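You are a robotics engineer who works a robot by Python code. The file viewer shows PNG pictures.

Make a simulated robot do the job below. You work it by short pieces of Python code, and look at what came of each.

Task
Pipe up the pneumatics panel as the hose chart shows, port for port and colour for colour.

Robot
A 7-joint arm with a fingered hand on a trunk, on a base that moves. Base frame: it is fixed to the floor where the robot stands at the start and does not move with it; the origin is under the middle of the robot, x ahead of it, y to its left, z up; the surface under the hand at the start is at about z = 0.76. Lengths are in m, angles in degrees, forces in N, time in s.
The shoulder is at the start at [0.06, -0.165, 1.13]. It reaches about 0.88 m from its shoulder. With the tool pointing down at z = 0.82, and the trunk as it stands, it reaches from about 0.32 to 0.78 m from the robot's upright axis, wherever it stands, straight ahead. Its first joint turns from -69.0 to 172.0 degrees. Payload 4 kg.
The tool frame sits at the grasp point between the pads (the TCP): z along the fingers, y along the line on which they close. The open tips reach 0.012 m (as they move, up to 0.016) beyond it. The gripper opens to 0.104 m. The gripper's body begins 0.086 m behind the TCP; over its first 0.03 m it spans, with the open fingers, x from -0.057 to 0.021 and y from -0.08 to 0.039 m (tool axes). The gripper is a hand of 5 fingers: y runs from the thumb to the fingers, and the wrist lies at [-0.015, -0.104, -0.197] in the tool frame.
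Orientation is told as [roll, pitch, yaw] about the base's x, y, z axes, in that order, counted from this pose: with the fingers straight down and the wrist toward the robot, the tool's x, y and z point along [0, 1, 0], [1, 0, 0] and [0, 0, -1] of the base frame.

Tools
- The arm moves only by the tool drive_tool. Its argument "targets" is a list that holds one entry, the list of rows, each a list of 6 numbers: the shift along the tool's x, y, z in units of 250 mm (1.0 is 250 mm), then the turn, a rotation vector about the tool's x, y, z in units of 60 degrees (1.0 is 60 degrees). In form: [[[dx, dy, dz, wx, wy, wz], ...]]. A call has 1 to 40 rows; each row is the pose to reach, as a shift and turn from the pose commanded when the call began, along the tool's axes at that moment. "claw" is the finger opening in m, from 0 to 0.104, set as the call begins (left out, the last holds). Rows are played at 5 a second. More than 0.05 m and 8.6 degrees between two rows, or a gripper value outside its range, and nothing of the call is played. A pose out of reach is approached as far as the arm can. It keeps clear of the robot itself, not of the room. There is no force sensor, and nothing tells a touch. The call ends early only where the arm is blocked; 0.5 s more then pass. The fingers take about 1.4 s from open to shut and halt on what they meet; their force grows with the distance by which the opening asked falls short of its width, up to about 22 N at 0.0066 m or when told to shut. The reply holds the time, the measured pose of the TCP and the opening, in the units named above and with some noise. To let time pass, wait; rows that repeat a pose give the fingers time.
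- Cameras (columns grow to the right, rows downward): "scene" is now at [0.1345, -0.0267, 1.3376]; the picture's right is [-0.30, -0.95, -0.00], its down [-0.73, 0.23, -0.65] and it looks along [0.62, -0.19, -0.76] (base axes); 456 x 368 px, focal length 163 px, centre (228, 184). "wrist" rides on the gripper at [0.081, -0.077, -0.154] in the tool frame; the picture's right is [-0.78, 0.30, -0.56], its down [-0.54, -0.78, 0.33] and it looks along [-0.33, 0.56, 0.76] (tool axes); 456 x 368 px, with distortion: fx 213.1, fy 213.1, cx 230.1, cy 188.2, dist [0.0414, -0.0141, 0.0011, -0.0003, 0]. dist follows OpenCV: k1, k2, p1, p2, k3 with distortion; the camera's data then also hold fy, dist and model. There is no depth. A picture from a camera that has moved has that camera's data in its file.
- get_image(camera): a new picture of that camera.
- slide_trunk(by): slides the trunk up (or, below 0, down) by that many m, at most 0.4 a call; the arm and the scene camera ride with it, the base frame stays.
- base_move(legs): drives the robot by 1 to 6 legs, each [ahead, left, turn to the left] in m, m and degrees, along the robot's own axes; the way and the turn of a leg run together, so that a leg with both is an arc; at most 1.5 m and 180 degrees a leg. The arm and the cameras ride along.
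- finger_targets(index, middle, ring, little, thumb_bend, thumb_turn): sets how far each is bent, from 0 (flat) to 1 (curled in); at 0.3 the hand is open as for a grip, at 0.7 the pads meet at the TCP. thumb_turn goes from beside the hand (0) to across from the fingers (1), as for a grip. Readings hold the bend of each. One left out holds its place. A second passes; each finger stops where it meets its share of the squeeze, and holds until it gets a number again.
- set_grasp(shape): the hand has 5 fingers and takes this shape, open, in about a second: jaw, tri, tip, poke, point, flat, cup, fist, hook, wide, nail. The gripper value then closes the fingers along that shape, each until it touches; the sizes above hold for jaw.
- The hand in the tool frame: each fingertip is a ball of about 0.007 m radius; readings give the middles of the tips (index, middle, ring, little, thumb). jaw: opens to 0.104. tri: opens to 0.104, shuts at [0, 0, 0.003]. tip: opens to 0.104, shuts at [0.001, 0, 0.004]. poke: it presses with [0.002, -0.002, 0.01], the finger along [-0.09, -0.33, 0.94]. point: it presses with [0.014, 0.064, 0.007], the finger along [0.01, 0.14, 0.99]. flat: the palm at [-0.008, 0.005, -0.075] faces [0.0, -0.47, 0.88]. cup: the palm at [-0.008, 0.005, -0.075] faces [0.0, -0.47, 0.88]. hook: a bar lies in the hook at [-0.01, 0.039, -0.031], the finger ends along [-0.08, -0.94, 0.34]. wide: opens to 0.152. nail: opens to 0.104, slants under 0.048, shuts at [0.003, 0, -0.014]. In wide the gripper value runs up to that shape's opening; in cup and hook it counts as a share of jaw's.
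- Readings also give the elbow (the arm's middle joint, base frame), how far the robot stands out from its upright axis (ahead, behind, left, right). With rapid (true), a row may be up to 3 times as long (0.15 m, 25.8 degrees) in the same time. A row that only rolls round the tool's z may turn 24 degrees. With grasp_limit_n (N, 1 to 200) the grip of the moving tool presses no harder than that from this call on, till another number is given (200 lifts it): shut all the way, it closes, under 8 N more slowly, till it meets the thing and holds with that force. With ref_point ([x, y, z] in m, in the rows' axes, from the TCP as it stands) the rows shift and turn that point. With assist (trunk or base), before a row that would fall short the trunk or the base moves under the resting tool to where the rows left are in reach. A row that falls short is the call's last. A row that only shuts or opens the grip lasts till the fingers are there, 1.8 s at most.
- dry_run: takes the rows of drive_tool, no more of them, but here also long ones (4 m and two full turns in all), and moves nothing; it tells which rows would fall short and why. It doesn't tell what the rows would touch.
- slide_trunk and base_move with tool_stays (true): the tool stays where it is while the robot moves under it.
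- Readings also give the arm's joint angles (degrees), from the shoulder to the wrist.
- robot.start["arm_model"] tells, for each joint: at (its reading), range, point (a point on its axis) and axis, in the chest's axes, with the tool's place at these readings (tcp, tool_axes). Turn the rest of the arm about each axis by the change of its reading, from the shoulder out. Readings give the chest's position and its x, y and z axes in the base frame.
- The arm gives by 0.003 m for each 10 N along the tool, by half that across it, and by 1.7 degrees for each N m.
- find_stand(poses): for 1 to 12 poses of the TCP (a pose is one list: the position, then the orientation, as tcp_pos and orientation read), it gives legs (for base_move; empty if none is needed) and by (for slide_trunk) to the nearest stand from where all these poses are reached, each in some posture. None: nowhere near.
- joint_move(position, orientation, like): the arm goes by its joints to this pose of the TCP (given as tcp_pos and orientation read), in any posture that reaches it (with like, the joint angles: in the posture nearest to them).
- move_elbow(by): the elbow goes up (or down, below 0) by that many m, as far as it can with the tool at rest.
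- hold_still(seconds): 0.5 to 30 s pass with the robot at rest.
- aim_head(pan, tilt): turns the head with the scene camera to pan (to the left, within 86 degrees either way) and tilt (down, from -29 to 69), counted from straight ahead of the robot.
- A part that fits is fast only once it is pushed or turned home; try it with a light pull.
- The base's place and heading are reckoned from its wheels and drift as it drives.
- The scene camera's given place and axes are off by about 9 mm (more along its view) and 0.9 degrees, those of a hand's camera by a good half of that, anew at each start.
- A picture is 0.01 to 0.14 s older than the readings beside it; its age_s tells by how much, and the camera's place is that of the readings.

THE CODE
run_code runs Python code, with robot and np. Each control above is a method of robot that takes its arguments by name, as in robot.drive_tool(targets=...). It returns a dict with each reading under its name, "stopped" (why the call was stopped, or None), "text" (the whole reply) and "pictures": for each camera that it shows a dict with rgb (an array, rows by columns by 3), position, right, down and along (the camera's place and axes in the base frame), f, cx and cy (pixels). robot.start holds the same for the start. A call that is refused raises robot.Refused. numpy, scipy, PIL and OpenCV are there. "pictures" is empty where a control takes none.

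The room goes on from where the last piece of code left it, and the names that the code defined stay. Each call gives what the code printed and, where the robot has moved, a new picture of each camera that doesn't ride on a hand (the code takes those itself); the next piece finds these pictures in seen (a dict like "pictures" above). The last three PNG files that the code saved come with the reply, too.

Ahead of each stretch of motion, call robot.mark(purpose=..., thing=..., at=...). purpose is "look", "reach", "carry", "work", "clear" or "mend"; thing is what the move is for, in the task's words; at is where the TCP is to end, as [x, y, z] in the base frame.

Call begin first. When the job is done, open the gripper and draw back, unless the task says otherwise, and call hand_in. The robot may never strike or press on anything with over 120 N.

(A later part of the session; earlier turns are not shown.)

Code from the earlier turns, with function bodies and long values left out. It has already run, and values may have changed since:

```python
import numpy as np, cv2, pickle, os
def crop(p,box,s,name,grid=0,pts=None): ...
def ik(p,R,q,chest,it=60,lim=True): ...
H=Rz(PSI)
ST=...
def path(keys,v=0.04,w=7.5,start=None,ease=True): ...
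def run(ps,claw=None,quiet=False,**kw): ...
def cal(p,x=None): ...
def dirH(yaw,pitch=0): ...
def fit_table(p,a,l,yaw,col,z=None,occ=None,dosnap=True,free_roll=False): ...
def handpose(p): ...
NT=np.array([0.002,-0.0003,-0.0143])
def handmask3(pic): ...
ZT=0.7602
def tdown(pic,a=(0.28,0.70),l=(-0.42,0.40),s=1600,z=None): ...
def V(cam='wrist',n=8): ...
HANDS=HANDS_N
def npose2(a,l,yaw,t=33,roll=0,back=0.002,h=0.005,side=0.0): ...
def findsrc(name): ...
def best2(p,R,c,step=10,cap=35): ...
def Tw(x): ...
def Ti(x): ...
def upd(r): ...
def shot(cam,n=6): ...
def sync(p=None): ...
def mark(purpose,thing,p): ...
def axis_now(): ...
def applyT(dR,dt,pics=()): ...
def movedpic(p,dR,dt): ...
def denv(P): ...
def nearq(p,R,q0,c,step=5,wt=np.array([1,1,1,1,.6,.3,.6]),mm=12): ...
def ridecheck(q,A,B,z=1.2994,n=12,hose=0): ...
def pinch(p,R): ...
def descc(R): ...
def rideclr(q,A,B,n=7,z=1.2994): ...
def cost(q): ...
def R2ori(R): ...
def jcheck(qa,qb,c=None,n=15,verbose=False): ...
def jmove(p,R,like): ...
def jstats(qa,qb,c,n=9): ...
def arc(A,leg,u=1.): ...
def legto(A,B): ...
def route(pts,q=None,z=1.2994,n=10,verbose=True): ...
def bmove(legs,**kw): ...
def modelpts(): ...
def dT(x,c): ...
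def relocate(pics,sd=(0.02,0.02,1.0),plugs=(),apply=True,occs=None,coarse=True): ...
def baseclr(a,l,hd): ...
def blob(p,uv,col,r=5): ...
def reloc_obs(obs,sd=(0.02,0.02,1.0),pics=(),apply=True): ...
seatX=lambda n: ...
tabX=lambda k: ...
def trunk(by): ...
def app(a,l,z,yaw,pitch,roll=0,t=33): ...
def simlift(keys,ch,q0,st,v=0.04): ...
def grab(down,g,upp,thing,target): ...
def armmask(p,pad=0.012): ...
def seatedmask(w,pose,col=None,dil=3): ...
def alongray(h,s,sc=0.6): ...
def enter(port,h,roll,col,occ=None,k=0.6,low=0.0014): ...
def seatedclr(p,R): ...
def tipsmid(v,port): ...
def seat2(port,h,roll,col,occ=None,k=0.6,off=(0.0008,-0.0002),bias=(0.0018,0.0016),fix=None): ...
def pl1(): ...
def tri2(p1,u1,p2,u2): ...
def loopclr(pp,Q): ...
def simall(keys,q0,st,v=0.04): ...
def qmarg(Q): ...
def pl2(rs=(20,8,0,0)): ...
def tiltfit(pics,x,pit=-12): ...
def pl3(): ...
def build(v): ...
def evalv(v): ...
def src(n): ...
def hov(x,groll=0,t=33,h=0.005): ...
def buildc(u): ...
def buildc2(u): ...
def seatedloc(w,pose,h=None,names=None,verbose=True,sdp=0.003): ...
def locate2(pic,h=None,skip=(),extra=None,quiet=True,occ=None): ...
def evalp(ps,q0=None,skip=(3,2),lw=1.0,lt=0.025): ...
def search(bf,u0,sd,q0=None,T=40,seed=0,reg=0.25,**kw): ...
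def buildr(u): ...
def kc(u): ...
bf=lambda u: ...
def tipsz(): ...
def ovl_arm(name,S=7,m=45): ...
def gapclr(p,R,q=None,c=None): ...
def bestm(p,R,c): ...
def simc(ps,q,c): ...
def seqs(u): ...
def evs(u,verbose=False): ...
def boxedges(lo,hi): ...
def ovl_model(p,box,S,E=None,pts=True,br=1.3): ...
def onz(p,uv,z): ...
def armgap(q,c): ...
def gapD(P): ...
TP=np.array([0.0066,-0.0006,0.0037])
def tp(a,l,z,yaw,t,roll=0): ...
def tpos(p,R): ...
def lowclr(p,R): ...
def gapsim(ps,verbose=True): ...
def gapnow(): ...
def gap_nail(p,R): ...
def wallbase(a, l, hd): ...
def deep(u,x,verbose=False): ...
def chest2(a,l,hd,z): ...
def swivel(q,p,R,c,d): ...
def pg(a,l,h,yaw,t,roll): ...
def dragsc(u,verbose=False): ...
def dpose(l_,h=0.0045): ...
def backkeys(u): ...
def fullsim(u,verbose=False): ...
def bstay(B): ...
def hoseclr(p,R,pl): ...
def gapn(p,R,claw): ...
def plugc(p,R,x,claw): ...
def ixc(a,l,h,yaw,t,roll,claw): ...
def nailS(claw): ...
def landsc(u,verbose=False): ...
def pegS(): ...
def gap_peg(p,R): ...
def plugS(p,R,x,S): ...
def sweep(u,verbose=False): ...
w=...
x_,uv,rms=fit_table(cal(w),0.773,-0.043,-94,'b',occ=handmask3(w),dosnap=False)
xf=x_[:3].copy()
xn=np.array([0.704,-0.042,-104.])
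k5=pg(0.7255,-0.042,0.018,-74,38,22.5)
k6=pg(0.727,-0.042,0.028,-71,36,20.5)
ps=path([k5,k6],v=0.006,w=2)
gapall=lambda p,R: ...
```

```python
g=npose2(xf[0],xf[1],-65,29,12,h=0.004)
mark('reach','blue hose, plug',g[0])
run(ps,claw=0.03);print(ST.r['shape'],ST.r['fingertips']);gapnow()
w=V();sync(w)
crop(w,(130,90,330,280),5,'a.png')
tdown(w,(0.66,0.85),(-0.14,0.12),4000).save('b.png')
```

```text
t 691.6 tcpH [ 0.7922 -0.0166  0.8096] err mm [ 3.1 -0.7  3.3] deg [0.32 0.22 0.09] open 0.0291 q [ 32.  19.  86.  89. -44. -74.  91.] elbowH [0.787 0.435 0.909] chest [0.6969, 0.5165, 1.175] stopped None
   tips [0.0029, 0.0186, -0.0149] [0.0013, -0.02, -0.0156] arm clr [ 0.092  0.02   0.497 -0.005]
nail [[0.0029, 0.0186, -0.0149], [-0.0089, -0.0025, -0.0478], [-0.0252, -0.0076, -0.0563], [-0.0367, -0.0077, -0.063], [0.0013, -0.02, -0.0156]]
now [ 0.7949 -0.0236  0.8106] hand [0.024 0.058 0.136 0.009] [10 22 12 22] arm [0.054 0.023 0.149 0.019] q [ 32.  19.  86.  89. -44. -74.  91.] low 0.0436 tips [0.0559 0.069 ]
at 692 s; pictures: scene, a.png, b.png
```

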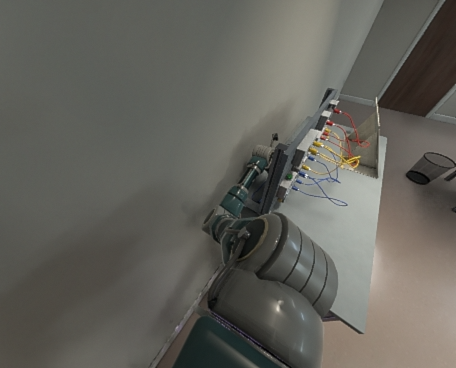

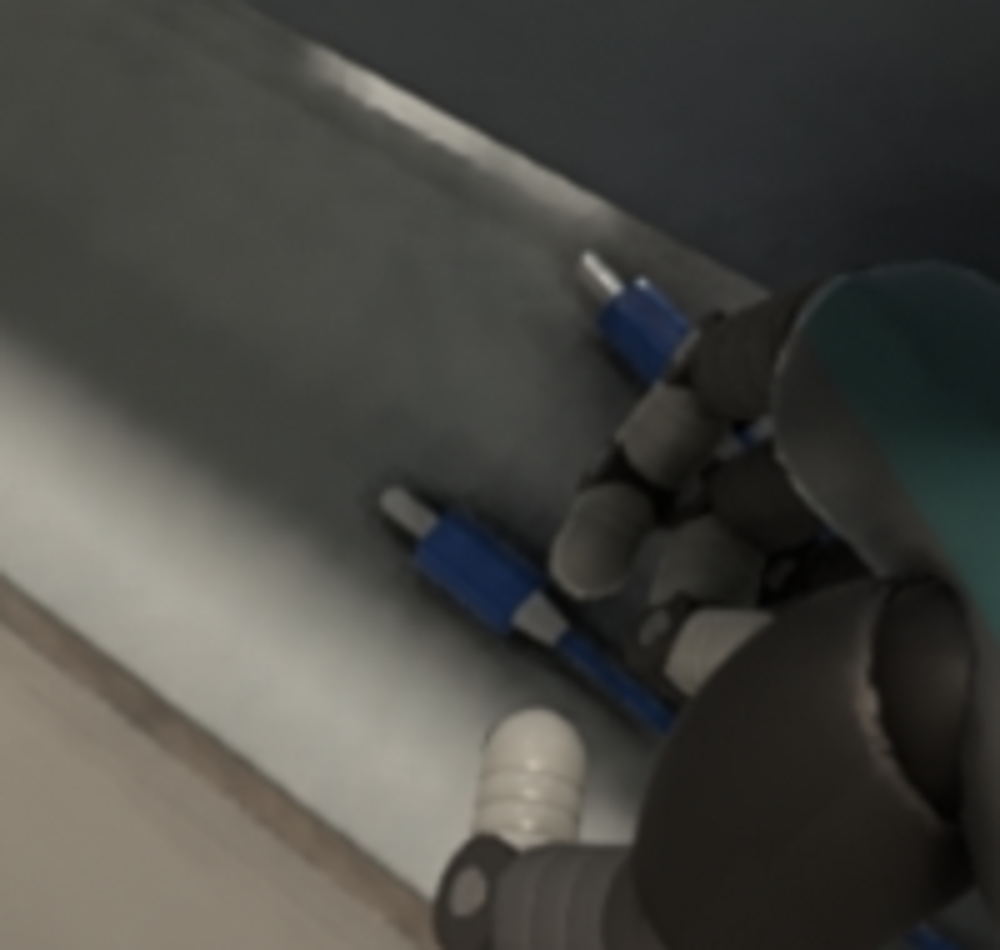

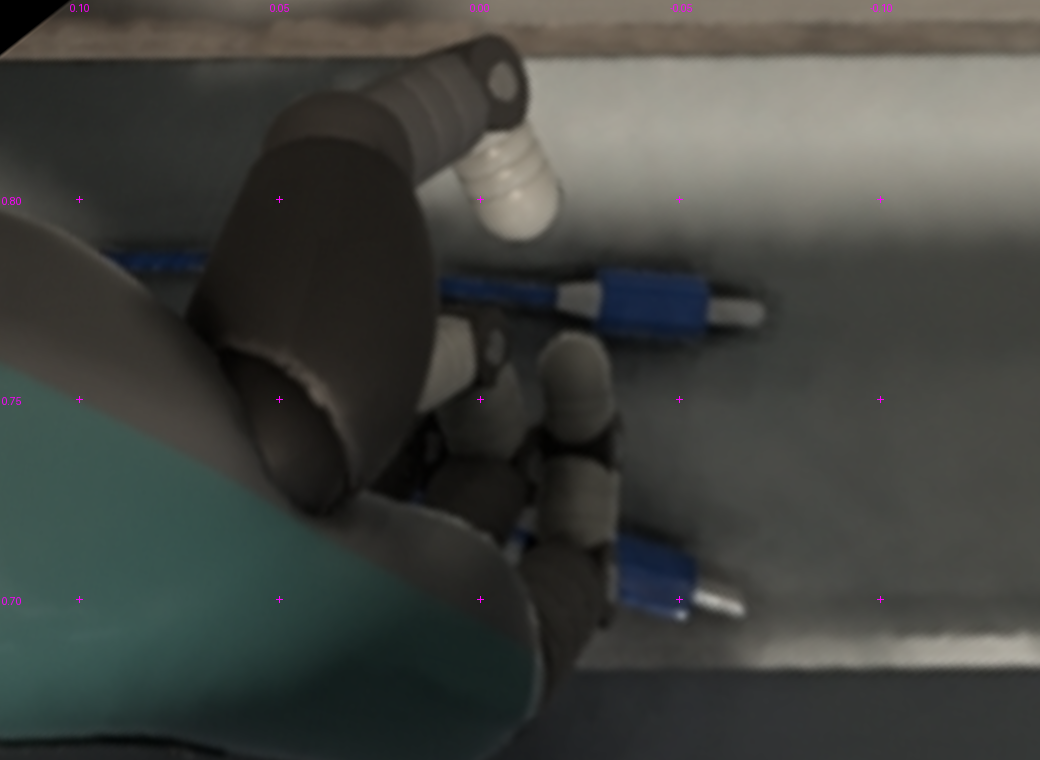

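```python
x_,uv,rms=fit_table(cal(w),0.773,-0.043,-94,'b',occ=handmask3(w),dosnap=False);print(x_,rms)
xn=np.array([0.705,-0.041,-106.])
for t in (24,27,30,33,36):
  for yaw,ro in ((-62,10),(-63,11),(-64,12),(-66,13),(-68,15)):
        p_=npose2(x_[0],x_[1],yaw,t,ro,h=0.004)
        q,e=ik(*p_,ST.q.copy(),ST.ch)
        G=gapn(*p_,0.028);hg=G.min(1);ag=armgap(q,ST.ch)
        P_=HANDS[:,:3]@p_[1].T+p_[0];lo=(P_[:,2]-HANDS[:,3]-ZT)
        S=nailS(0.028)[20:];tz=(S[:,:3]@p_[1].T+p_[0])[:,2]-ZT
        print(t,yaw,ro,hg.round(3),G.argmin(1),ag.round(3),'low',(lo[:9]*1000).round(1),'tips',(tz*1000).round(1),plugc(*p_,xn,0.028),plugc(*p_,x_,0.028),q.round())
```

```text
[  0.774   -0.042  -94.735   -0.0095] 1.1605815587884056
24 -62 10 [0.009 0.095 0.15  0.004] [11 22 15 18] [0.04  0.011 0.118 0.017] low [12.4  3.6 10.6  1.3 16.2  7.2 -0.9 16.8 12.6] tips [ 2.2 10.8] (5, np.float64(3.5)) (21, np.float64(2.4)) [ 26.  26.  84.  72. -45. -72.  83.]
24 -63 11 [0.01  0.096 0.151 0.007] [11 22 15 18] [0.04  0.011 0.119 0.017] low [12.7  3.4 10.9  1.  16.4  7.1 -1.1 16.2 13.4] tips [ 2.1 11.4] (5, np.float64(3.7)) (21, np.float64(2.7)) [ 26.  26.  85.  72. -45. -72.  84.]
24 -64 12 [0.01  0.097 0.152 0.008] [11 22 15 22] [0.04  0.011 0.12  0.018] low [12.9  3.1 11.1  0.8 16.7  6.9 -1.4 15.7 14.3] tips [ 2. 12.] (5, np.float64(3.8)) (21, np.float64(3.1)) [ 27.  27.  85.  72. -45. -73.  84.]
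24 -66 13 [0.011 0.099 0.151 0.007] [11 22 12 22] [0.041 0.013 0.122 0.017] low [13.1  2.8 11.3  0.5 16.9  6.7 -1.6 15.1 15.2] tips [ 1.9 12.7] (5, np.float64(4.4)) (21, np.float64(3.6)) [ 28.  27.  85.  71. -45. -73.  86.]
24 -68 15 [0.012 0.101 0.151 0.009] [11 22 12 22] [0.041 0.013 0.125 0.018] low [13.5  2.2 11.7  0.1 17.4  6.4 -2.2 13.9 17. ] tips [ 1.8 14. ] (5, np.float64(4.8)) (21, np.float64(4.4)) [ 28.  28.  86.  71. -45. -74.  87.]
27 -62 10 [0.009 0.087 0.144 0.008] [11 22 15 18] [0.039 0.01  0.114 0.02 ] low [11.5  2.7  8.8 -0.6 13.5  4.4 -1.  16.4 12.3] tips [ 2.2 10.7] (5, np.float64(1.7)) (21, np.float64(2.4)) [ 25.  25.  85.  74. -44. -69.  85.]
27 -63 11 [0.009 0.088 0.145 0.01 ] [11 22 15 22] [0.039 0.011 0.116 0.02 ] low [11.8  2.4  9.  -0.9 13.8  4.2 -1.2 15.8 13.2] tips [ 2.1 11.4] (5, np.float64(1.9)) (21, np.float64(2.7)) [ 26.  25.  85.  73. -44. -70.  85.]
27 -64 12 [0.01  0.089 0.146 0.01 ] [11 22 15 22] [0.04  0.011 0.117 0.02 ] low [12.   2.1  9.2 -1.1 14.   4.1 -1.5 15.2 14.1] tips [ 2. 12.] (5, np.float64(2.2)) (21, np.float64(3.1)) [ 26.  25.  85.  73. -44. -70.  86.]
27 -66 13 [0.011 0.091 0.147 0.009] [11 22 15 22] [0.042 0.013 0.118 0.019] low [12.2  1.8  9.5 -1.3 14.3  3.9 -1.8 14.7 15. ] tips [ 1.9 12.6] (5, np.float64(2.9)) (21, np.float64(3.6)) [ 27.  26.  86.  73. -45. -71.  88.]
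27 -68 15 [0.012 0.093 0.147 0.01 ] [11 22 12 22] [0.043 0.013 0.121 0.02 ] low [12.6  1.3  9.9 -1.8 14.8  3.6 -2.3 13.5 16.7] tips [ 1.8 13.9] (5, np.float64(3.6)) (21, np.float64(4.3)) [ 28.  26.  87.  73. -45. -72.  89.]
30 -62 10 [0.009 0.079 0.138 0.012] [11 22 16 22] [0.038 0.012 0.11  0.023] low [10.6  1.7  6.9 -2.5 10.8  1.5 -1.1 15.9 12.1] tips [ 2.2 10.7] (5, np.float64(0.4)) (21, np.float64(2.4)) [ 25.  23.  85.  75. -44. -67.  86.]
30 -63 11 [0.009 0.08  0.139 0.012] [11 22 15 22] [0.038 0.012 0.112 0.023] low [10.8  1.4  7.1 -2.8 11.1  1.4 -1.4 15.3 13. ] tips [ 2.1 11.3] (5, np.float64(0.8)) (21, np.float64(2.7)) [ 25.  23.  85.  75. -44. -67.  87.]
30 -64 12 [0.01  0.081 0.14  0.013] [11 22 15 22] [0.039 0.012 0.113 0.023] low [11.1  1.2  7.3 -3.  11.4  1.2 -1.6 14.7 13.9] tips [ 2. 12.] (5, np.float64(1.1)) (21, np.float64(3.0)) [ 26.  24.  86.  75. -44. -68.  88.]
30 -66 13 [0.011 0.084 0.141 0.011] [11 22 15 22] [0.041 0.014 0.115 0.021] low [11.3  0.9  7.6 -3.2 11.6  1.1 -1.9 14.2 14.8] tips [ 1.9 12.6] (5, np.float64(2.0)) (21, np.float64(3.6)) [ 27.  24.  86.  74. -44. -68.  89.]
30 -68 15 [0.012 0.085 0.143 0.012] [11 22 12 22] [0.042 0.014 0.117 0.021] low [11.7  0.3  8.  -3.7 12.1  0.8 -2.4 13.  16.5] tips [ 1.8 13.9] (5, np.float64(3.0)) (0, np.float64(4.2)) [ 28.  25.  87.  74. -44. -69.  91.]
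33 -62 10 [0.009 0.071 0.131 0.015] [11 22 16 22] [0.038 0.01  0.106 0.025] low [ 9.6  0.7  4.9 -4.5  8.1 -1.4 -1.3 15.3 11.8] tips [ 2.2 10.7] (5, np.float64(-0.1)) (21, np.float64(2.3)) [ 24.  22.  85.  77. -43. -64.  88.]
33 -63 11 [0.009 0.073 0.132 0.015] [11 22 16 22] [0.038 0.011 0.107 0.025] low [ 9.9  0.4  5.2 -4.7  8.4 -1.5 -1.5 14.7 12.7] tips [ 2.1 11.3] (5, np.float64(0.4)) (21, np.float64(2.7)) [ 25.  22.  86.  76. -43. -65.  89.]
33 -64 12 [0.01  0.074 0.134 0.015] [11 22 16 22] [0.039 0.011 0.109 0.025] low [10.1  0.2  5.4 -4.9  8.7 -1.6 -1.8 14.2 13.6] tips [ 2.  11.9] (5, np.float64(0.9)) (21, np.float64(3.0)) [ 25.  22.  86.  76. -43. -65.  89.]
33 -66 13 [0.011 0.076 0.135 0.013] [11 22 15 22] [0.041 0.014 0.11  0.022] low [10.3 -0.1  5.7 -5.1  8.9 -1.8 -2.1 13.6 14.5] tips [ 1.9 12.6] (5, np.float64(1.9)) (0, np.float64(3.6)) [ 26.  23.  86.  76. -44. -66.  91.]
33 -68 15 [0.012 0.078 0.137 0.013] [11 22 15 22] [0.042 0.015 0.113 0.023] low [10.8 -0.7  6.2 -5.6  9.5 -2.  -2.6 12.5 16.3] tips [ 1.8 13.8] (5, np.float64(3.0)) (0, np.float64(3.7)) [ 27.  23.  87.  76. -44. -67.  92.]
36 -62 10 [0.009 0.064 0.123 0.017] [11 22 16 22] [0.038 0.008 0.101 0.027] low [ 8.6 -0.3  3.  -6.4  5.4 -4.3 -1.4 14.6 11.6] tips [ 2.2 10.6] (5, np.float64(0.4)) (21, np.float64(2.3)) [ 24.  20.  85.  78. -43. -61.  90.]
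36 -63 11 [0.009 0.065 0.125 0.017] [11 22 16 22] [0.039 0.009 0.102 0.027] low [ 8.9 -0.6  3.2 -6.6  5.6 -4.4 -1.7 14.1 12.4] tips [ 2.1 11.3] (5, np.float64(0.9)) (21, np.float64(2.7)) [ 25.  21.  86.  78. -43. -62.  91.]
36 -64 12 [0.01  0.067 0.126 0.017] [11 22 16 22] [0.04  0.009 0.104 0.027] low [ 9.1 -0.9  3.5 -6.8  5.9 -4.5 -2.  13.5 13.3] tips [ 2.  11.9] (11, np.float64(1.2)) (21, np.float64(3.0)) [ 25.  21.  86.  77. -43. -62.  91.]
36 -66 13 [0.011 0.069 0.128 0.014] [11 22 16 22] [0.042 0.012 0.105 0.024] low [ 9.3 -1.1  3.8 -7.1  6.2 -4.6 -2.2 13.  14.2] tips [ 1.9 12.5] (11, np.float64(1.0)) (0, np.float64(3.1)) [ 26.  21.  86.  77. -44. -63.  93.]
36 -68 15 [0.013 0.071 0.131 0.015] [11 22 16 22] [0.043 0.014 0.108 0.024] low [ 9.8 -1.7  4.2 -7.5  6.8 -4.8 -2.7 11.9 16. ] tips [ 1.8 13.8] (11, np.float64(0.8)) (0, np.float64(3.3)) [ 27.  22.  87.  77. -44. -64.  94.]
at 692 s; pictures: none, as the robot has not moved
```

```python
xf=x_[:3].copy();AG=(-63.5,26,11.5)
g=npose2(xf[0],xf[1],*AG,h=0.004,back=0.001)
hv=(g[0]+[0,0,0.019],g[1])
gapall=lambda p,R:gapn(p,R,0.03)
ps=path([hv],v=0.012,w=3,ease=2)
Q,wo=gapsim(ps)
if wo>0.007:
    run(ps);gapnow()
    w=V();sync(w)
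    x_,uv,rms=fit_table(cal(w),xf[0],xf[1],xf[2],'b',occ=handmask3(w),dosnap=False);print(x_,rms)
    crop(w,(150,120,330,300),5,'a.png')
    ovl_model(w,np.array((0,0,456,368)),2.2,pts=False).save('b.png')
```

```text
[ 0.791 -0.025  0.806] [ 32.  20.  86.  87. -44. -74.  90.] [0.021 0.059 0.135 0.011] [0.054 0.024 0.146 0.018] 0.04
[ 0.79  -0.03   0.799] [ 31.  21.  85.  85. -44. -74.  89.] [0.02  0.064 0.139 0.011] [0.054 0.023 0.142 0.018] 0.036
[ 0.788 -0.034  0.793] [ 30.  22.  85.  83. -44. -74.  88.] [0.018 0.071 0.143 0.011] [0.053 0.022 0.138 0.018] 0.032
[ 0.786 -0.039  0.787] [ 29.  23.  85.  81. -44. -74.  86.] [0.015 0.077 0.147 0.01 ] [0.049 0.021 0.134 0.019] 0.028
[ 0.784 -0.044  0.781] [ 28.  25.  85.  78. -44. -74.  85.] [0.013 0.083 0.151 0.01 ] [0.045 0.018 0.131 0.019] 0.024
[ 0.783 -0.048  0.776] [ 28.  26.  84.  76. -44. -73.  84.] [0.011 0.089 0.155 0.009] [0.043 0.014 0.128 0.019] 0.021
[ 0.782 -0.05   0.773] [ 27.  26.  84.  75. -44. -73.  84.] [0.01  0.091 0.157 0.009] [0.042 0.013 0.127 0.018] 0.019
[ 0.782 -0.05   0.773] [ 27.  26.  84.  75. -44. -73.  84.] [0.01  0.092 0.158 0.009] [0.042 0.013 0.127 0.018] 0.019
[ 0.782 -0.05   0.773] [ 27.  26.  84.  75. -44. -73.  84.] [0.01  0.092 0.158 0.009] [0.042 0.013 0.127 0.018] 0.019
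marg 41 dq 2 worst 0.0086 every row is in reach
t 693.5 tcpH [ 0.7804 -0.0463  0.7745] err mm [ 2.7 -2.2  1.6] deg [-0.22 -0.44  0.17] open 0.0306 q [ 27.  26.  85.  75. -44. -73.  83.] elbowH [0.766 0.394 0.915] chest [0.6985, 0.516, 1.1759] stopped None
   tips [0.0023, 0.0223, -0.0144] [0.0017, -0.0228, -0.0154] arm clr [ 0.09   0.015  0.468 -0.009]
now [ 0.7844 -0.0527  0.7743] hand [0.012 0.094 0.16  0.008] [11 22 12 22] arm [0.043 0.013 0.129 0.019] q [ 27.  26.  85.  75. -44. -73.  83.] low 0.0198 tips [0.0234 0.0332]
[  0.7745  -0.0432 -96.3951  -0.0255] 2.150890195201739
at 694 s; pictures: scene, a.png, b.png
```

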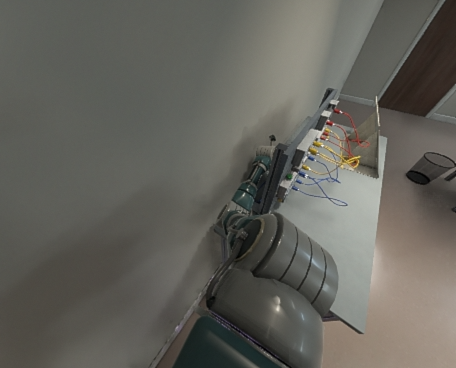

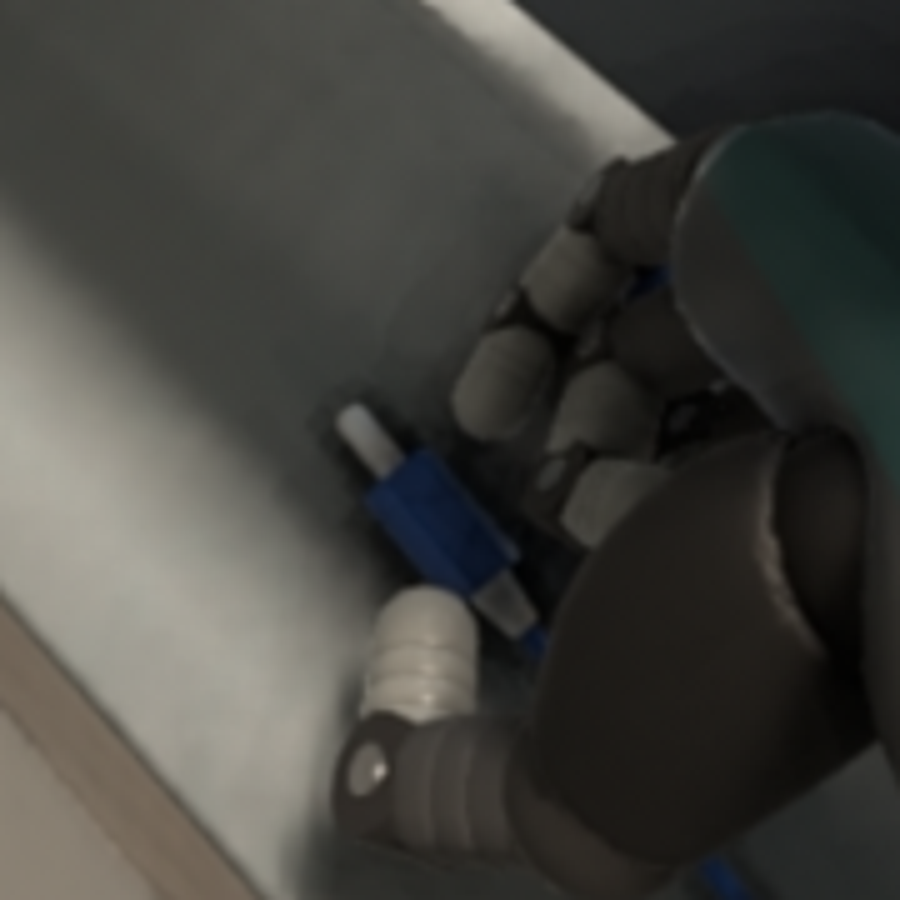

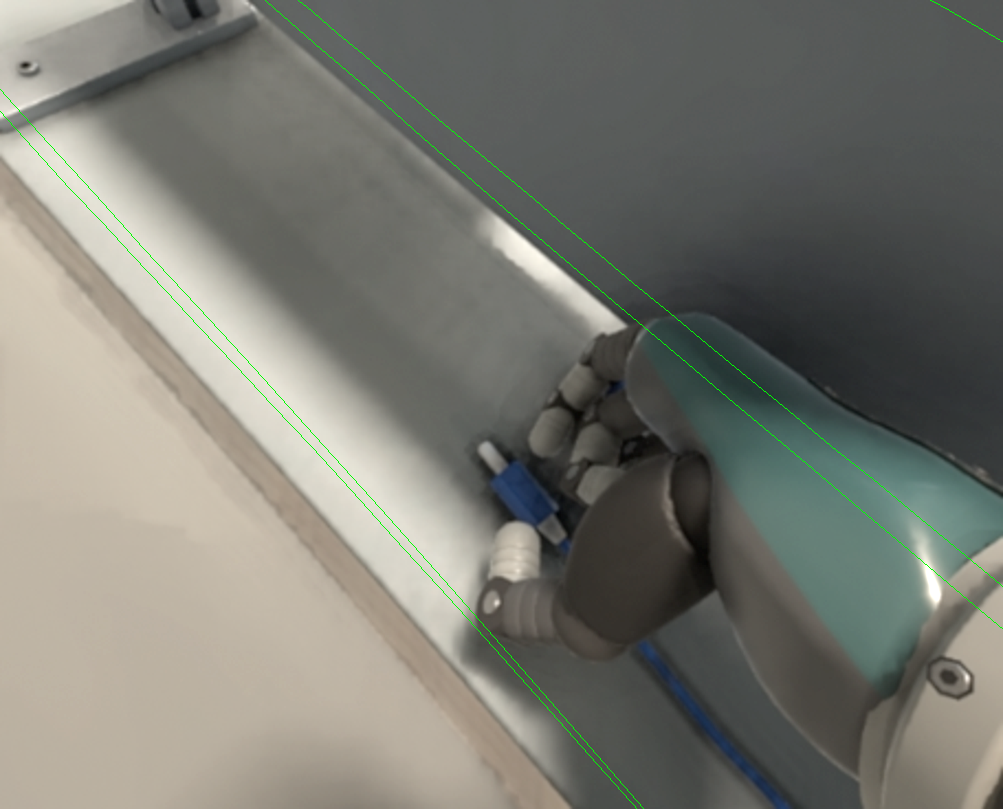

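```python
xf=np.array([0.7743,-0.043,-96.])
g=npose2(xf[0],xf[1],*AG,h=0.004,back=0.001)
ps=path([(g[0]+[0,0,0.009],g[1]),g],v=0.009,ease=1)
Q,wo=gapsim(ps)
if wo>0.006:
    run(ps);gapnow()
    w=V()
    print('cam pose err',(H.T@(handpose(w)[0]-g[0])*1000).round(1))
    x_,uv,rms=fit_table(cal(w),xf[0],xf[1],xf[2],'b',occ=handmask3(w),dosnap=False);print(x_,rms)
    crop(w,(170,150,310,290),6,'a.png')
```

```text
[ 0.782 -0.051  0.77 ] [ 27.  26.  85.  75. -44. -73.  84.] [0.011 0.092 0.157 0.008] [0.043 0.013 0.126 0.018] 0.016
[ 0.782 -0.051  0.763] [ 27.  26.  85.  74. -44. -72.  84.] [0.01  0.093 0.154 0.008] [0.042 0.012 0.123 0.018] 0.009
[ 0.782 -0.051  0.757] [ 26.  26.  85.  73. -44. -71.  85.] [0.01  0.093 0.151 0.008] [0.041 0.012 0.119 0.018] 0.003
[ 0.782 -0.051  0.754] [ 26.  26.  85.  72. -44. -70.  85.] [0.01  0.093 0.149 0.008] [0.041 0.011 0.118 0.018] -0.0
marg 42 dq 1 worst 0.0083 every row is in reach
t 694.7 tcpH [ 0.7784 -0.0481  0.7573] err mm [ 0.4 -3.1  3.4] deg [-0.05  0.31 -0.03] open 0.0303 q [ 26.  26.  85.  72. -44. -71.  85.] elbowH [0.757 0.394 0.908] chest [0.6984, 0.5163, 1.1751] stopped None
   tips [0.0022, 0.0211, -0.0156] [0.0017, -0.0228, -0.0154] arm clr [ 0.088  0.013  0.468 -0.01 ]
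now [ 0.7824 -0.0546  0.757 ] hand [0.011 0.096 0.153 0.007] [11 22 15 22] arm [0.041 0.011 0.12  0.019] q [ 26.  26.  85.  72. -44. -71.  85.] low 0.0033 tips [0.0077 0.0158]
cam pose err [-1.9 -2.   1.5]
[  0.7754  -0.0439 -96.3335   0.0096] 3.439413958279508
at 695 s; pictures: scene, a.png
```

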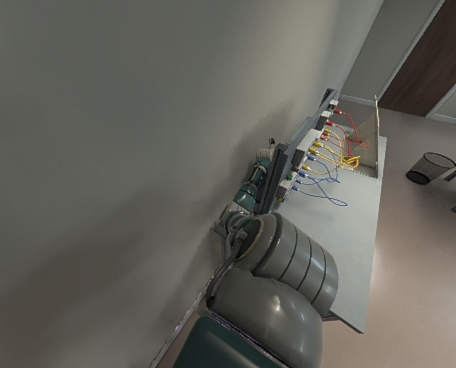

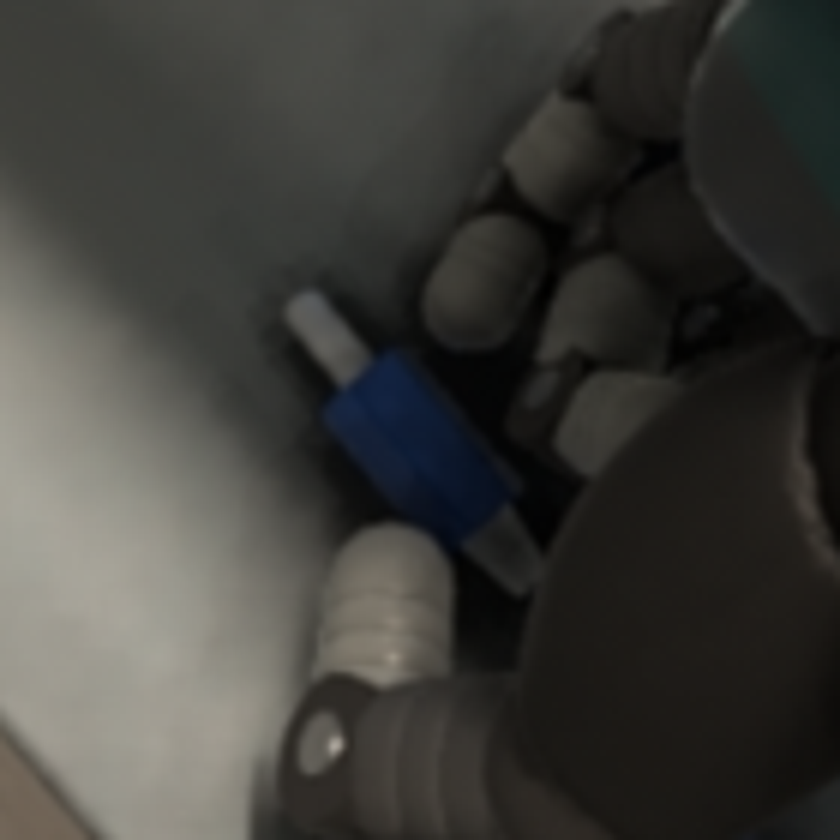

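```python
sync(w)
for ro in (2,4,5,6,7,8,9):
  res=[]
  for t in (26,28,30,32,34):
    for yaw in range(-66,-48,1):
      for da in (0,):
        p_=npose2(0.7745+da,-0.0435,yaw,t,ro,h=0.004,back=0.001)
        q,e=ik(*p_,ST.q.copy(),ST.ch)
        G=gapn(*p_,0.024);hg=G.min(1);ag=armgap(q,ST.ch)
        res.append((round(min(hg.min(),ag.min()),4),yaw,t,ro,hg.round(3),G.argmin(1),ag.round(3),round(lowclr(*p_),4),plugc(*p_,xn,0.028)))
  for tt in (28,30,32):print(max([r for r in res if r[2]==tt],key=lambda r:r[0]))
```

```text
(np.float64(-0.0039), -49, 28, 2, array([ 0.004,  0.067,  0.129, -0.004]), array([11, 22, 16, 18]), array([ 0.026, -0.001,  0.101,  0.033]), np.float64(0.0005), (5, np.float64(0.1)))
(np.float64(-0.0017), -50, 30, 2, array([ 0.004,  0.063,  0.125, -0.001]), array([11, 22, 16, 18]), array([ 0.027, -0.002,  0.099,  0.033]), np.float64(-0.0008), (5, np.float64(-1.0)))
(np.float64(0.0001), -52, 32, 2, array([0.005, 0.061, 0.12 , 0.001]), array([11, 22, 16, 18]), array([0.03 , 0.   , 0.095, 0.031]), np.float64(-0.0021), (5, np.float64(-1.5)))
(np.float64(-0.0008), -51, 28, 4, array([ 0.004,  0.07 ,  0.133, -0.001]), array([11, 22, 16, 18]), array([0.027, 0.001, 0.104, 0.031]), np.float64(0.0001), (5, np.float64(0.2)))
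(np.float64(0.0012), -53, 30, 4, array([0.005, 0.068, 0.129, 0.001]), array([11, 22, 16, 18]), array([0.03 , 0.003, 0.102, 0.03 ]), np.float64(-0.0012), (5, np.float64(-0.5)))
(np.float64(0.003), -55, 32, 4, array([0.006, 0.066, 0.124, 0.003]), array([11, 22, 16, 18]), array([0.033, 0.005, 0.098, 0.028]), np.float64(-0.0025), (5, np.float64(-0.8)))
(np.float64(0.0009), -52, 28, 5, array([0.005, 0.072, 0.135, 0.001]), array([11, 22, 16, 18]), array([0.028, 0.002, 0.106, 0.031]), np.float64(-0.0001), (5, np.float64(0.3)))
(np.float64(0.0029), -54, 30, 5, array([0.006, 0.07 , 0.131, 0.003]), array([11, 22, 16, 18]), array([0.031, 0.004, 0.103, 0.029]), np.float64(-0.0014), (5, np.float64(-0.4)))
(np.float64(0.0047), -56, 32, 5, array([0.007, 0.068, 0.126, 0.005]), array([11, 22, 16, 18]), array([0.034, 0.006, 0.1  , 0.027]), np.float64(-0.0027), (5, np.float64(-0.5)))
(np.float64(0.0026), -53, 28, 6, array([0.005, 0.074, 0.137, 0.003]), array([11, 22, 16, 18]), array([0.029, 0.003, 0.108, 0.031]), np.float64(-0.0004), (5, np.float64(0.4)))
(np.float64(0.0047), -55, 30, 6, array([0.006, 0.071, 0.133, 0.005]), array([11, 22, 16, 18]), array([0.031, 0.005, 0.105, 0.029]), np.float64(-0.0017), (5, np.float64(-0.2)))
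(np.float64(0.0065), -57, 32, 6, array([0.007, 0.069, 0.128, 0.006]), array([11, 22, 16, 18]), array([0.035, 0.007, 0.102, 0.027]), np.float64(-0.003), (5, np.float64(-0.2)))
(np.float64(0.0039), -55, 28, 7, array([0.006, 0.077, 0.139, 0.004]), array([11, 22, 16, 18]), array([0.031, 0.005, 0.109, 0.028]), np.float64(-0.0006), (5, np.float64(0.7)))
(np.float64(0.006), -57, 30, 7, array([0.007, 0.074, 0.134, 0.006]), array([11, 22, 16, 18]), array([0.034, 0.008, 0.106, 0.026]), np.float64(-0.0019), (5, np.float64(0.3)))
(np.float64(0.0077), -59, 32, 7, array([0.008, 0.072, 0.13 , 0.008]), array([11, 22, 16, 18]), array([0.037, 0.01 , 0.103, 0.024]), np.float64(-0.0032), (5, np.float64(0.4)))
(np.float64(0.0055), -57, 28, 8, array([0.007, 0.08 , 0.141, 0.005]), array([11, 22, 16, 18]), array([0.033, 0.007, 0.111, 0.026]), np.float64(-0.0008), (5, np.float64(1.1)))
(np.float64(0.0074), -59, 30, 8, array([0.008, 0.077, 0.136, 0.007]), array([11, 22, 16, 18]), array([0.036, 0.01 , 0.108, 0.024]), np.float64(-0.0021), (5, np.float64(0.9)))
(np.float64(0.0091), -61, 32, 8, array([0.01 , 0.075, 0.131, 0.009]), array([11, 22, 16, 18]), array([0.039, 0.013, 0.105, 0.021]), np.float64(-0.0034), (5, np.float64(1.2)))
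(np.float64(0.0072), -59, 28, 9, array([0.008, 0.082, 0.143, 0.007]), array([11, 22, 16, 18]), array([0.036, 0.008, 0.112, 0.024]), np.float64(-0.001), (5, np.float64(1.6)))
(np.float64(0.0091), -61, 30, 9, array([0.009, 0.08 , 0.138, 0.009]), array([11, 22, 16, 18]), array([0.038, 0.012, 0.109, 0.021]), np.float64(-0.0023), (5, np.float64(1.6)))
(np.float64(0.01), -62, 32, 9, array([0.01 , 0.077, 0.133, 0.01 ]), array([11, 22, 16, 22]), array([0.04 , 0.013, 0.106, 0.021]), np.float64(-0.0036), (5, np.float64(1.6)))
at 695 s; pictures: none, as the robot has not moved
```

```python
def tiprel(p,R,x):
    ft=np.array(ST.r['fingertips'])[[0,4]];P_=(ft@R.T+p)-H@[x[0],x[1],ST.zp]
    return np.c_[P_@dirH(x[2]),P_@dirH(x[2]+90),P_[:,2]].round(4)
print(tiprel(ST.cp,ST.cR,x_))
g2=npose2(0.7745,-0.0435,-61,30,8.3,h=0.0045,back=0.001)
ps=path([g2],v=0.004,w=1.6,ease=1)
gapall=lambda p,R:gapn(p,R,0.026)
Q,wo=gapsim(ps)
print(tiprel(*g2,x_), (H.T@(g2[0]-ST.cp)*1000).round(1))
```

```text
[[ 0.0117 -0.0214  0.0001]
 [-0.012   0.0147  0.0082]]
[ 0.78  -0.053  0.755] [ 26.  26.  85.  72. -45. -70.  85.] [0.009 0.092 0.15  0.009] [0.04  0.011 0.117 0.019] 0.001
[ 0.781 -0.053  0.755] [ 26.  25.  85.  73. -44. -69.  85.] [0.009 0.088 0.146 0.009] [0.04  0.011 0.115 0.019] 0.0
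[ 0.782 -0.053  0.754] [ 25.  24.  85.  74. -44. -67.  86.] [0.009 0.085 0.142 0.008] [0.039 0.012 0.112 0.02 ] -0.001
[ 0.782 -0.053  0.754] [ 25.  23.  85.  74. -44. -66.  86.] [0.01  0.082 0.139 0.007] [0.039 0.013 0.11  0.02 ] -0.001
[ 0.782 -0.053  0.754] [ 25.  23.  84.  75. -44. -66.  86.] [0.01  0.08  0.137 0.007] [0.039 0.013 0.109 0.02 ] -0.002
marg 45 dq 1 worst 0.0072 every row is in reach
[[ 0.0108 -0.0192 -0.0008]
 [-0.0146  0.0161  0.0051]] [ 2.   0.5 -1.7]
at 695 s; pictures: scene
```

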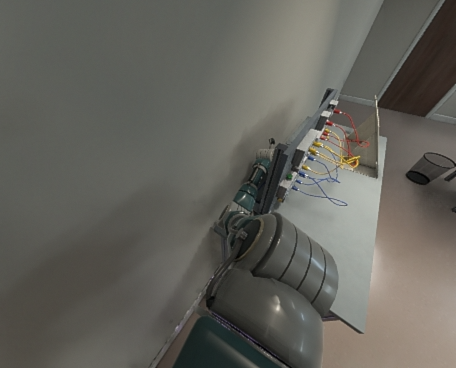

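```python
g2=npose2(0.7745,-0.044,-61,30,8.3,h=0.004,back=0.0005)
ps=path([g2],v=0.004,w=1.6,ease=1)
run(ps,claw=0.016,grasp_limit_n=5);gapnow()
w=V()
print('cam pose err',(H.T@(handpose(w)[0]-g2[0])*1000).round(1))
x_,uv,rms=fit_table(cal(w),0.775,-0.044,-80,'b',occ=handmask3(w),dosnap=False);print(x_,rms);print(tiprel(*handpose(w),x_))
crop(w,(170,150,310,290),6,'a.png')
```

```text
t 696.2 tcpH [ 0.7798 -0.047   0.7564] err mm [1.5 0.5 3.2] deg [-0.09 -0.05  0.04] open 0.016 q [ 25.  23.  84.  75. -44. -66.  86.] elbowH [0.752 0.409 0.897] chest [0.6982, 0.5159, 1.175] stopped None
   tips [0.003, 0.0134, -0.0143] [0.002, -0.0149, -0.0155] arm clr [ 0.077  0.014  0.477 -0.009]
now [ 0.784  -0.0533  0.7566] hand [0.011 0.081 0.139 0.006] [11 22 16 18] arm [0.039 0.013 0.111 0.02 ] q [ 25.  23.  84.  75. -44. -66.  86.] low 0.0009 tips [0.008  0.0126]
cam pose err [-0.   2.2  0.5]
[  0.7775  -0.0411 -86.1585  -0.0407] 4.064966653508303
[[ 0.0066 -0.0152 -0.0004]
 [-0.0066  0.0094  0.0042]]
at 696 s; pictures: scene, a.png
```

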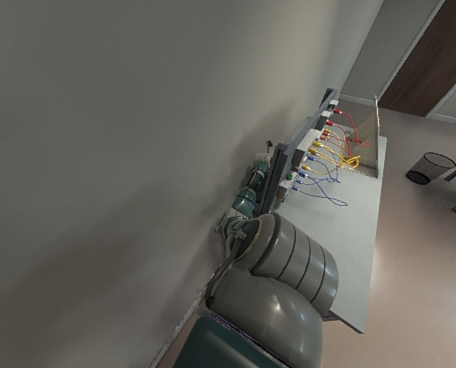

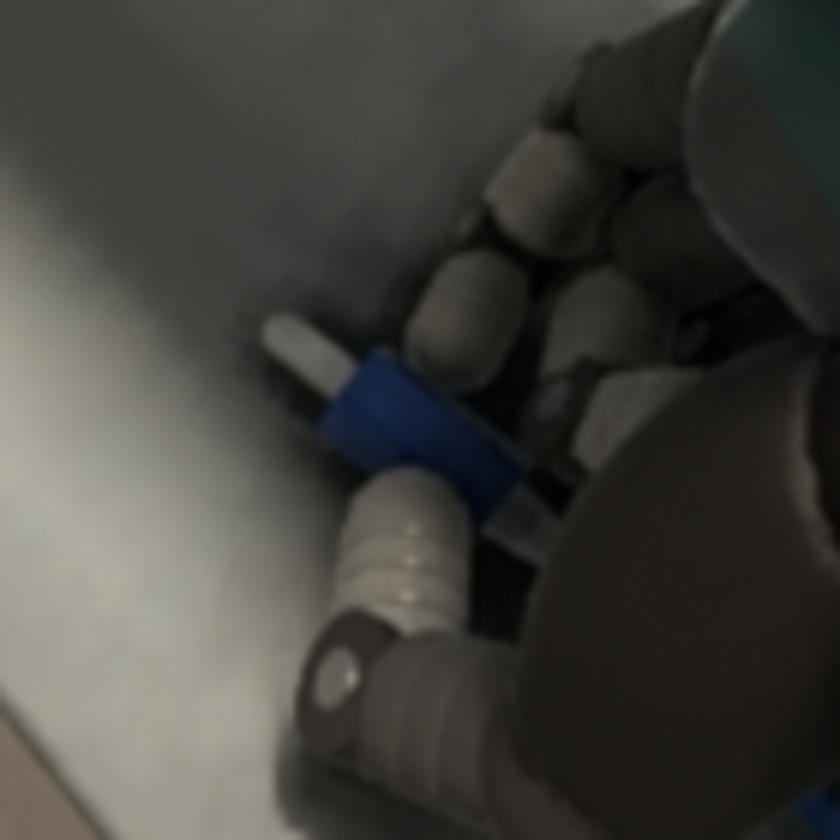

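```python
g3=(g2[0]-[0,0,0.0015],g2[1])
r=run([g3]*4,claw=0.0,grasp_limit_n=5);gapnow()
w=V()
print('cam pose err',(H.T@(handpose(w)[0]-g3[0])*1000).round(1))
x_,uv,rms=fit_table(cal(w),0.776,-0.042,-72,'b',occ=handmask3(w),dosnap=False);print(x_,rms);print(tiprel(*handpose(w),x_))
crop(w,(170,150,310,290),6,'a.png')
```

```text
t 697.1 tcpH [ 0.7796 -0.0469  0.7561] err mm [1.3 0.6 4.4] deg [-0.18  0.13 -0.06] open 0.0137 q [ 25.  23.  84.  75. -44. -66.  86.] elbowH [0.756 0.41  0.898] chest [0.6983, 0.5168, 1.175] stopped None
   tips [0.0041, 0.0126, -0.0152] [0.0034, -0.0144, -0.0163] arm clr [ 0.077  0.014  0.477 -0.009]
now [ 0.7838 -0.0533  0.7563] hand [0.011 0.081 0.139 0.005] [11 22 16 18] arm [0.039 0.013 0.111 0.02 ] q [ 25.  23.  84.  75. -44. -66.  86.] low 0.0007 tips [0.0092 0.0136]
cam pose err [-0.2  2.2  1.7]
[  0.7772  -0.042  -79.6332  -0.0172] 4.2423360209531635
[[ 0.0042 -0.0149  0.0007]
 [-0.0054  0.0099  0.0052]]
at 697 s; pictures: scene, a.png
```

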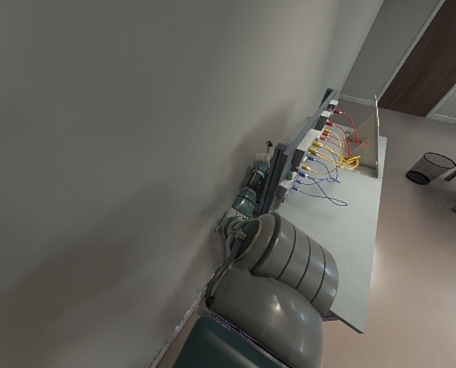

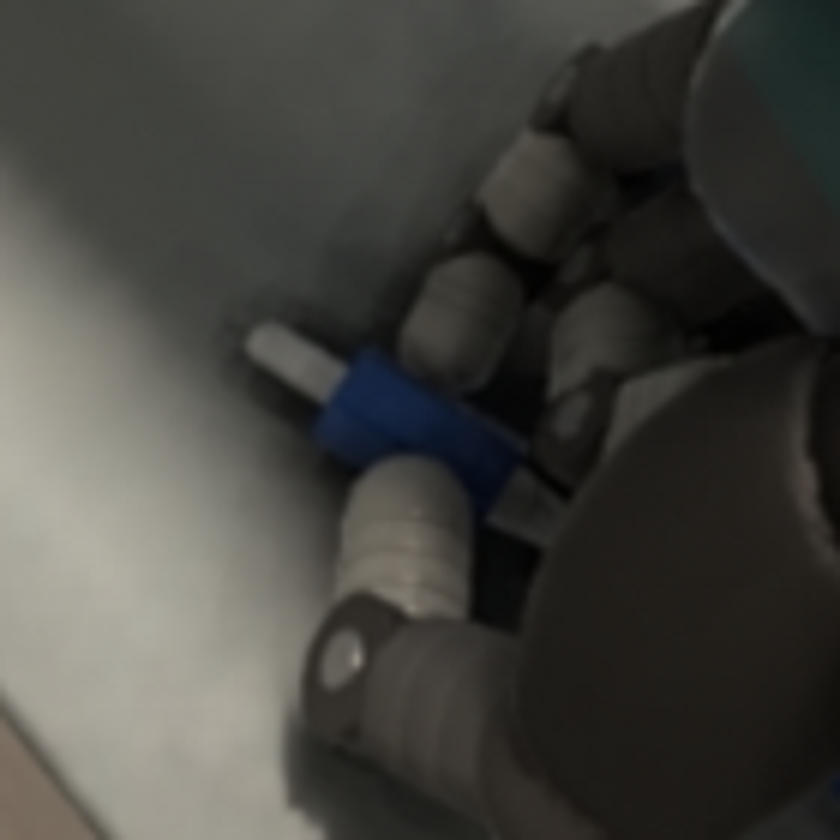

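```python
upp=[(g2[0]+[0,0,z],g2[1]) for z in (0.003,0.008,0.014)]
mark('carry','blue hose, plug for P1',H@[0.62,0.111,0.835])
r=run(upp);gapnow()
w=V()
crop(w,(170,150,310,290),6,'a.png')
src('inhand');src('hand3');src('fit3');src('hnom')
```

```text
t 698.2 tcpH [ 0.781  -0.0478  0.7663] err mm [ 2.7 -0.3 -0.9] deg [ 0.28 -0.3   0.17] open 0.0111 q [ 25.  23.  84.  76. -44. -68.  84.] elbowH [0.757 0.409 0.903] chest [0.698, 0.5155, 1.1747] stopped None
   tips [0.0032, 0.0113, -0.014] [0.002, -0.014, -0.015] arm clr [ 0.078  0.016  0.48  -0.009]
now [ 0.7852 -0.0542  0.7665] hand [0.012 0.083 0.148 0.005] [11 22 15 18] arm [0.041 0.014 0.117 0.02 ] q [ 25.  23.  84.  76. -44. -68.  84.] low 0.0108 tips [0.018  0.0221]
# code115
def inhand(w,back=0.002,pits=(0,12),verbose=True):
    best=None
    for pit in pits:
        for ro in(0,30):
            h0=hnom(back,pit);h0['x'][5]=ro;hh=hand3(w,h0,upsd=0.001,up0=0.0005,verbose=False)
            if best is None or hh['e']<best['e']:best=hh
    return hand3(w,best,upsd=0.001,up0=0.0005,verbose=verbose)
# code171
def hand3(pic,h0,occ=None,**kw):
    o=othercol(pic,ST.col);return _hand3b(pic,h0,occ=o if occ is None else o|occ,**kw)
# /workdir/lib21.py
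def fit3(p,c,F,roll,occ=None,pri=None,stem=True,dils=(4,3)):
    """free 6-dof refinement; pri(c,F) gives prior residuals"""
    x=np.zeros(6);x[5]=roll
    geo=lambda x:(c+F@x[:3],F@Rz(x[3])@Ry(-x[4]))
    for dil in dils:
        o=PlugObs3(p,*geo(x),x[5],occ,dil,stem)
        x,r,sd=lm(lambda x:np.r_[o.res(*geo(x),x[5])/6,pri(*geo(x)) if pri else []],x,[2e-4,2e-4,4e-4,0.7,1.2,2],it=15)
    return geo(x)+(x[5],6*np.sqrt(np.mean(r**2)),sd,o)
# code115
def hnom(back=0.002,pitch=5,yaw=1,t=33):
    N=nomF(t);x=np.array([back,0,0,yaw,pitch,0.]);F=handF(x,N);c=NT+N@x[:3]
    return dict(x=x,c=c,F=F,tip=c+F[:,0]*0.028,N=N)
at 698 s; pictures: scene, a.png
```

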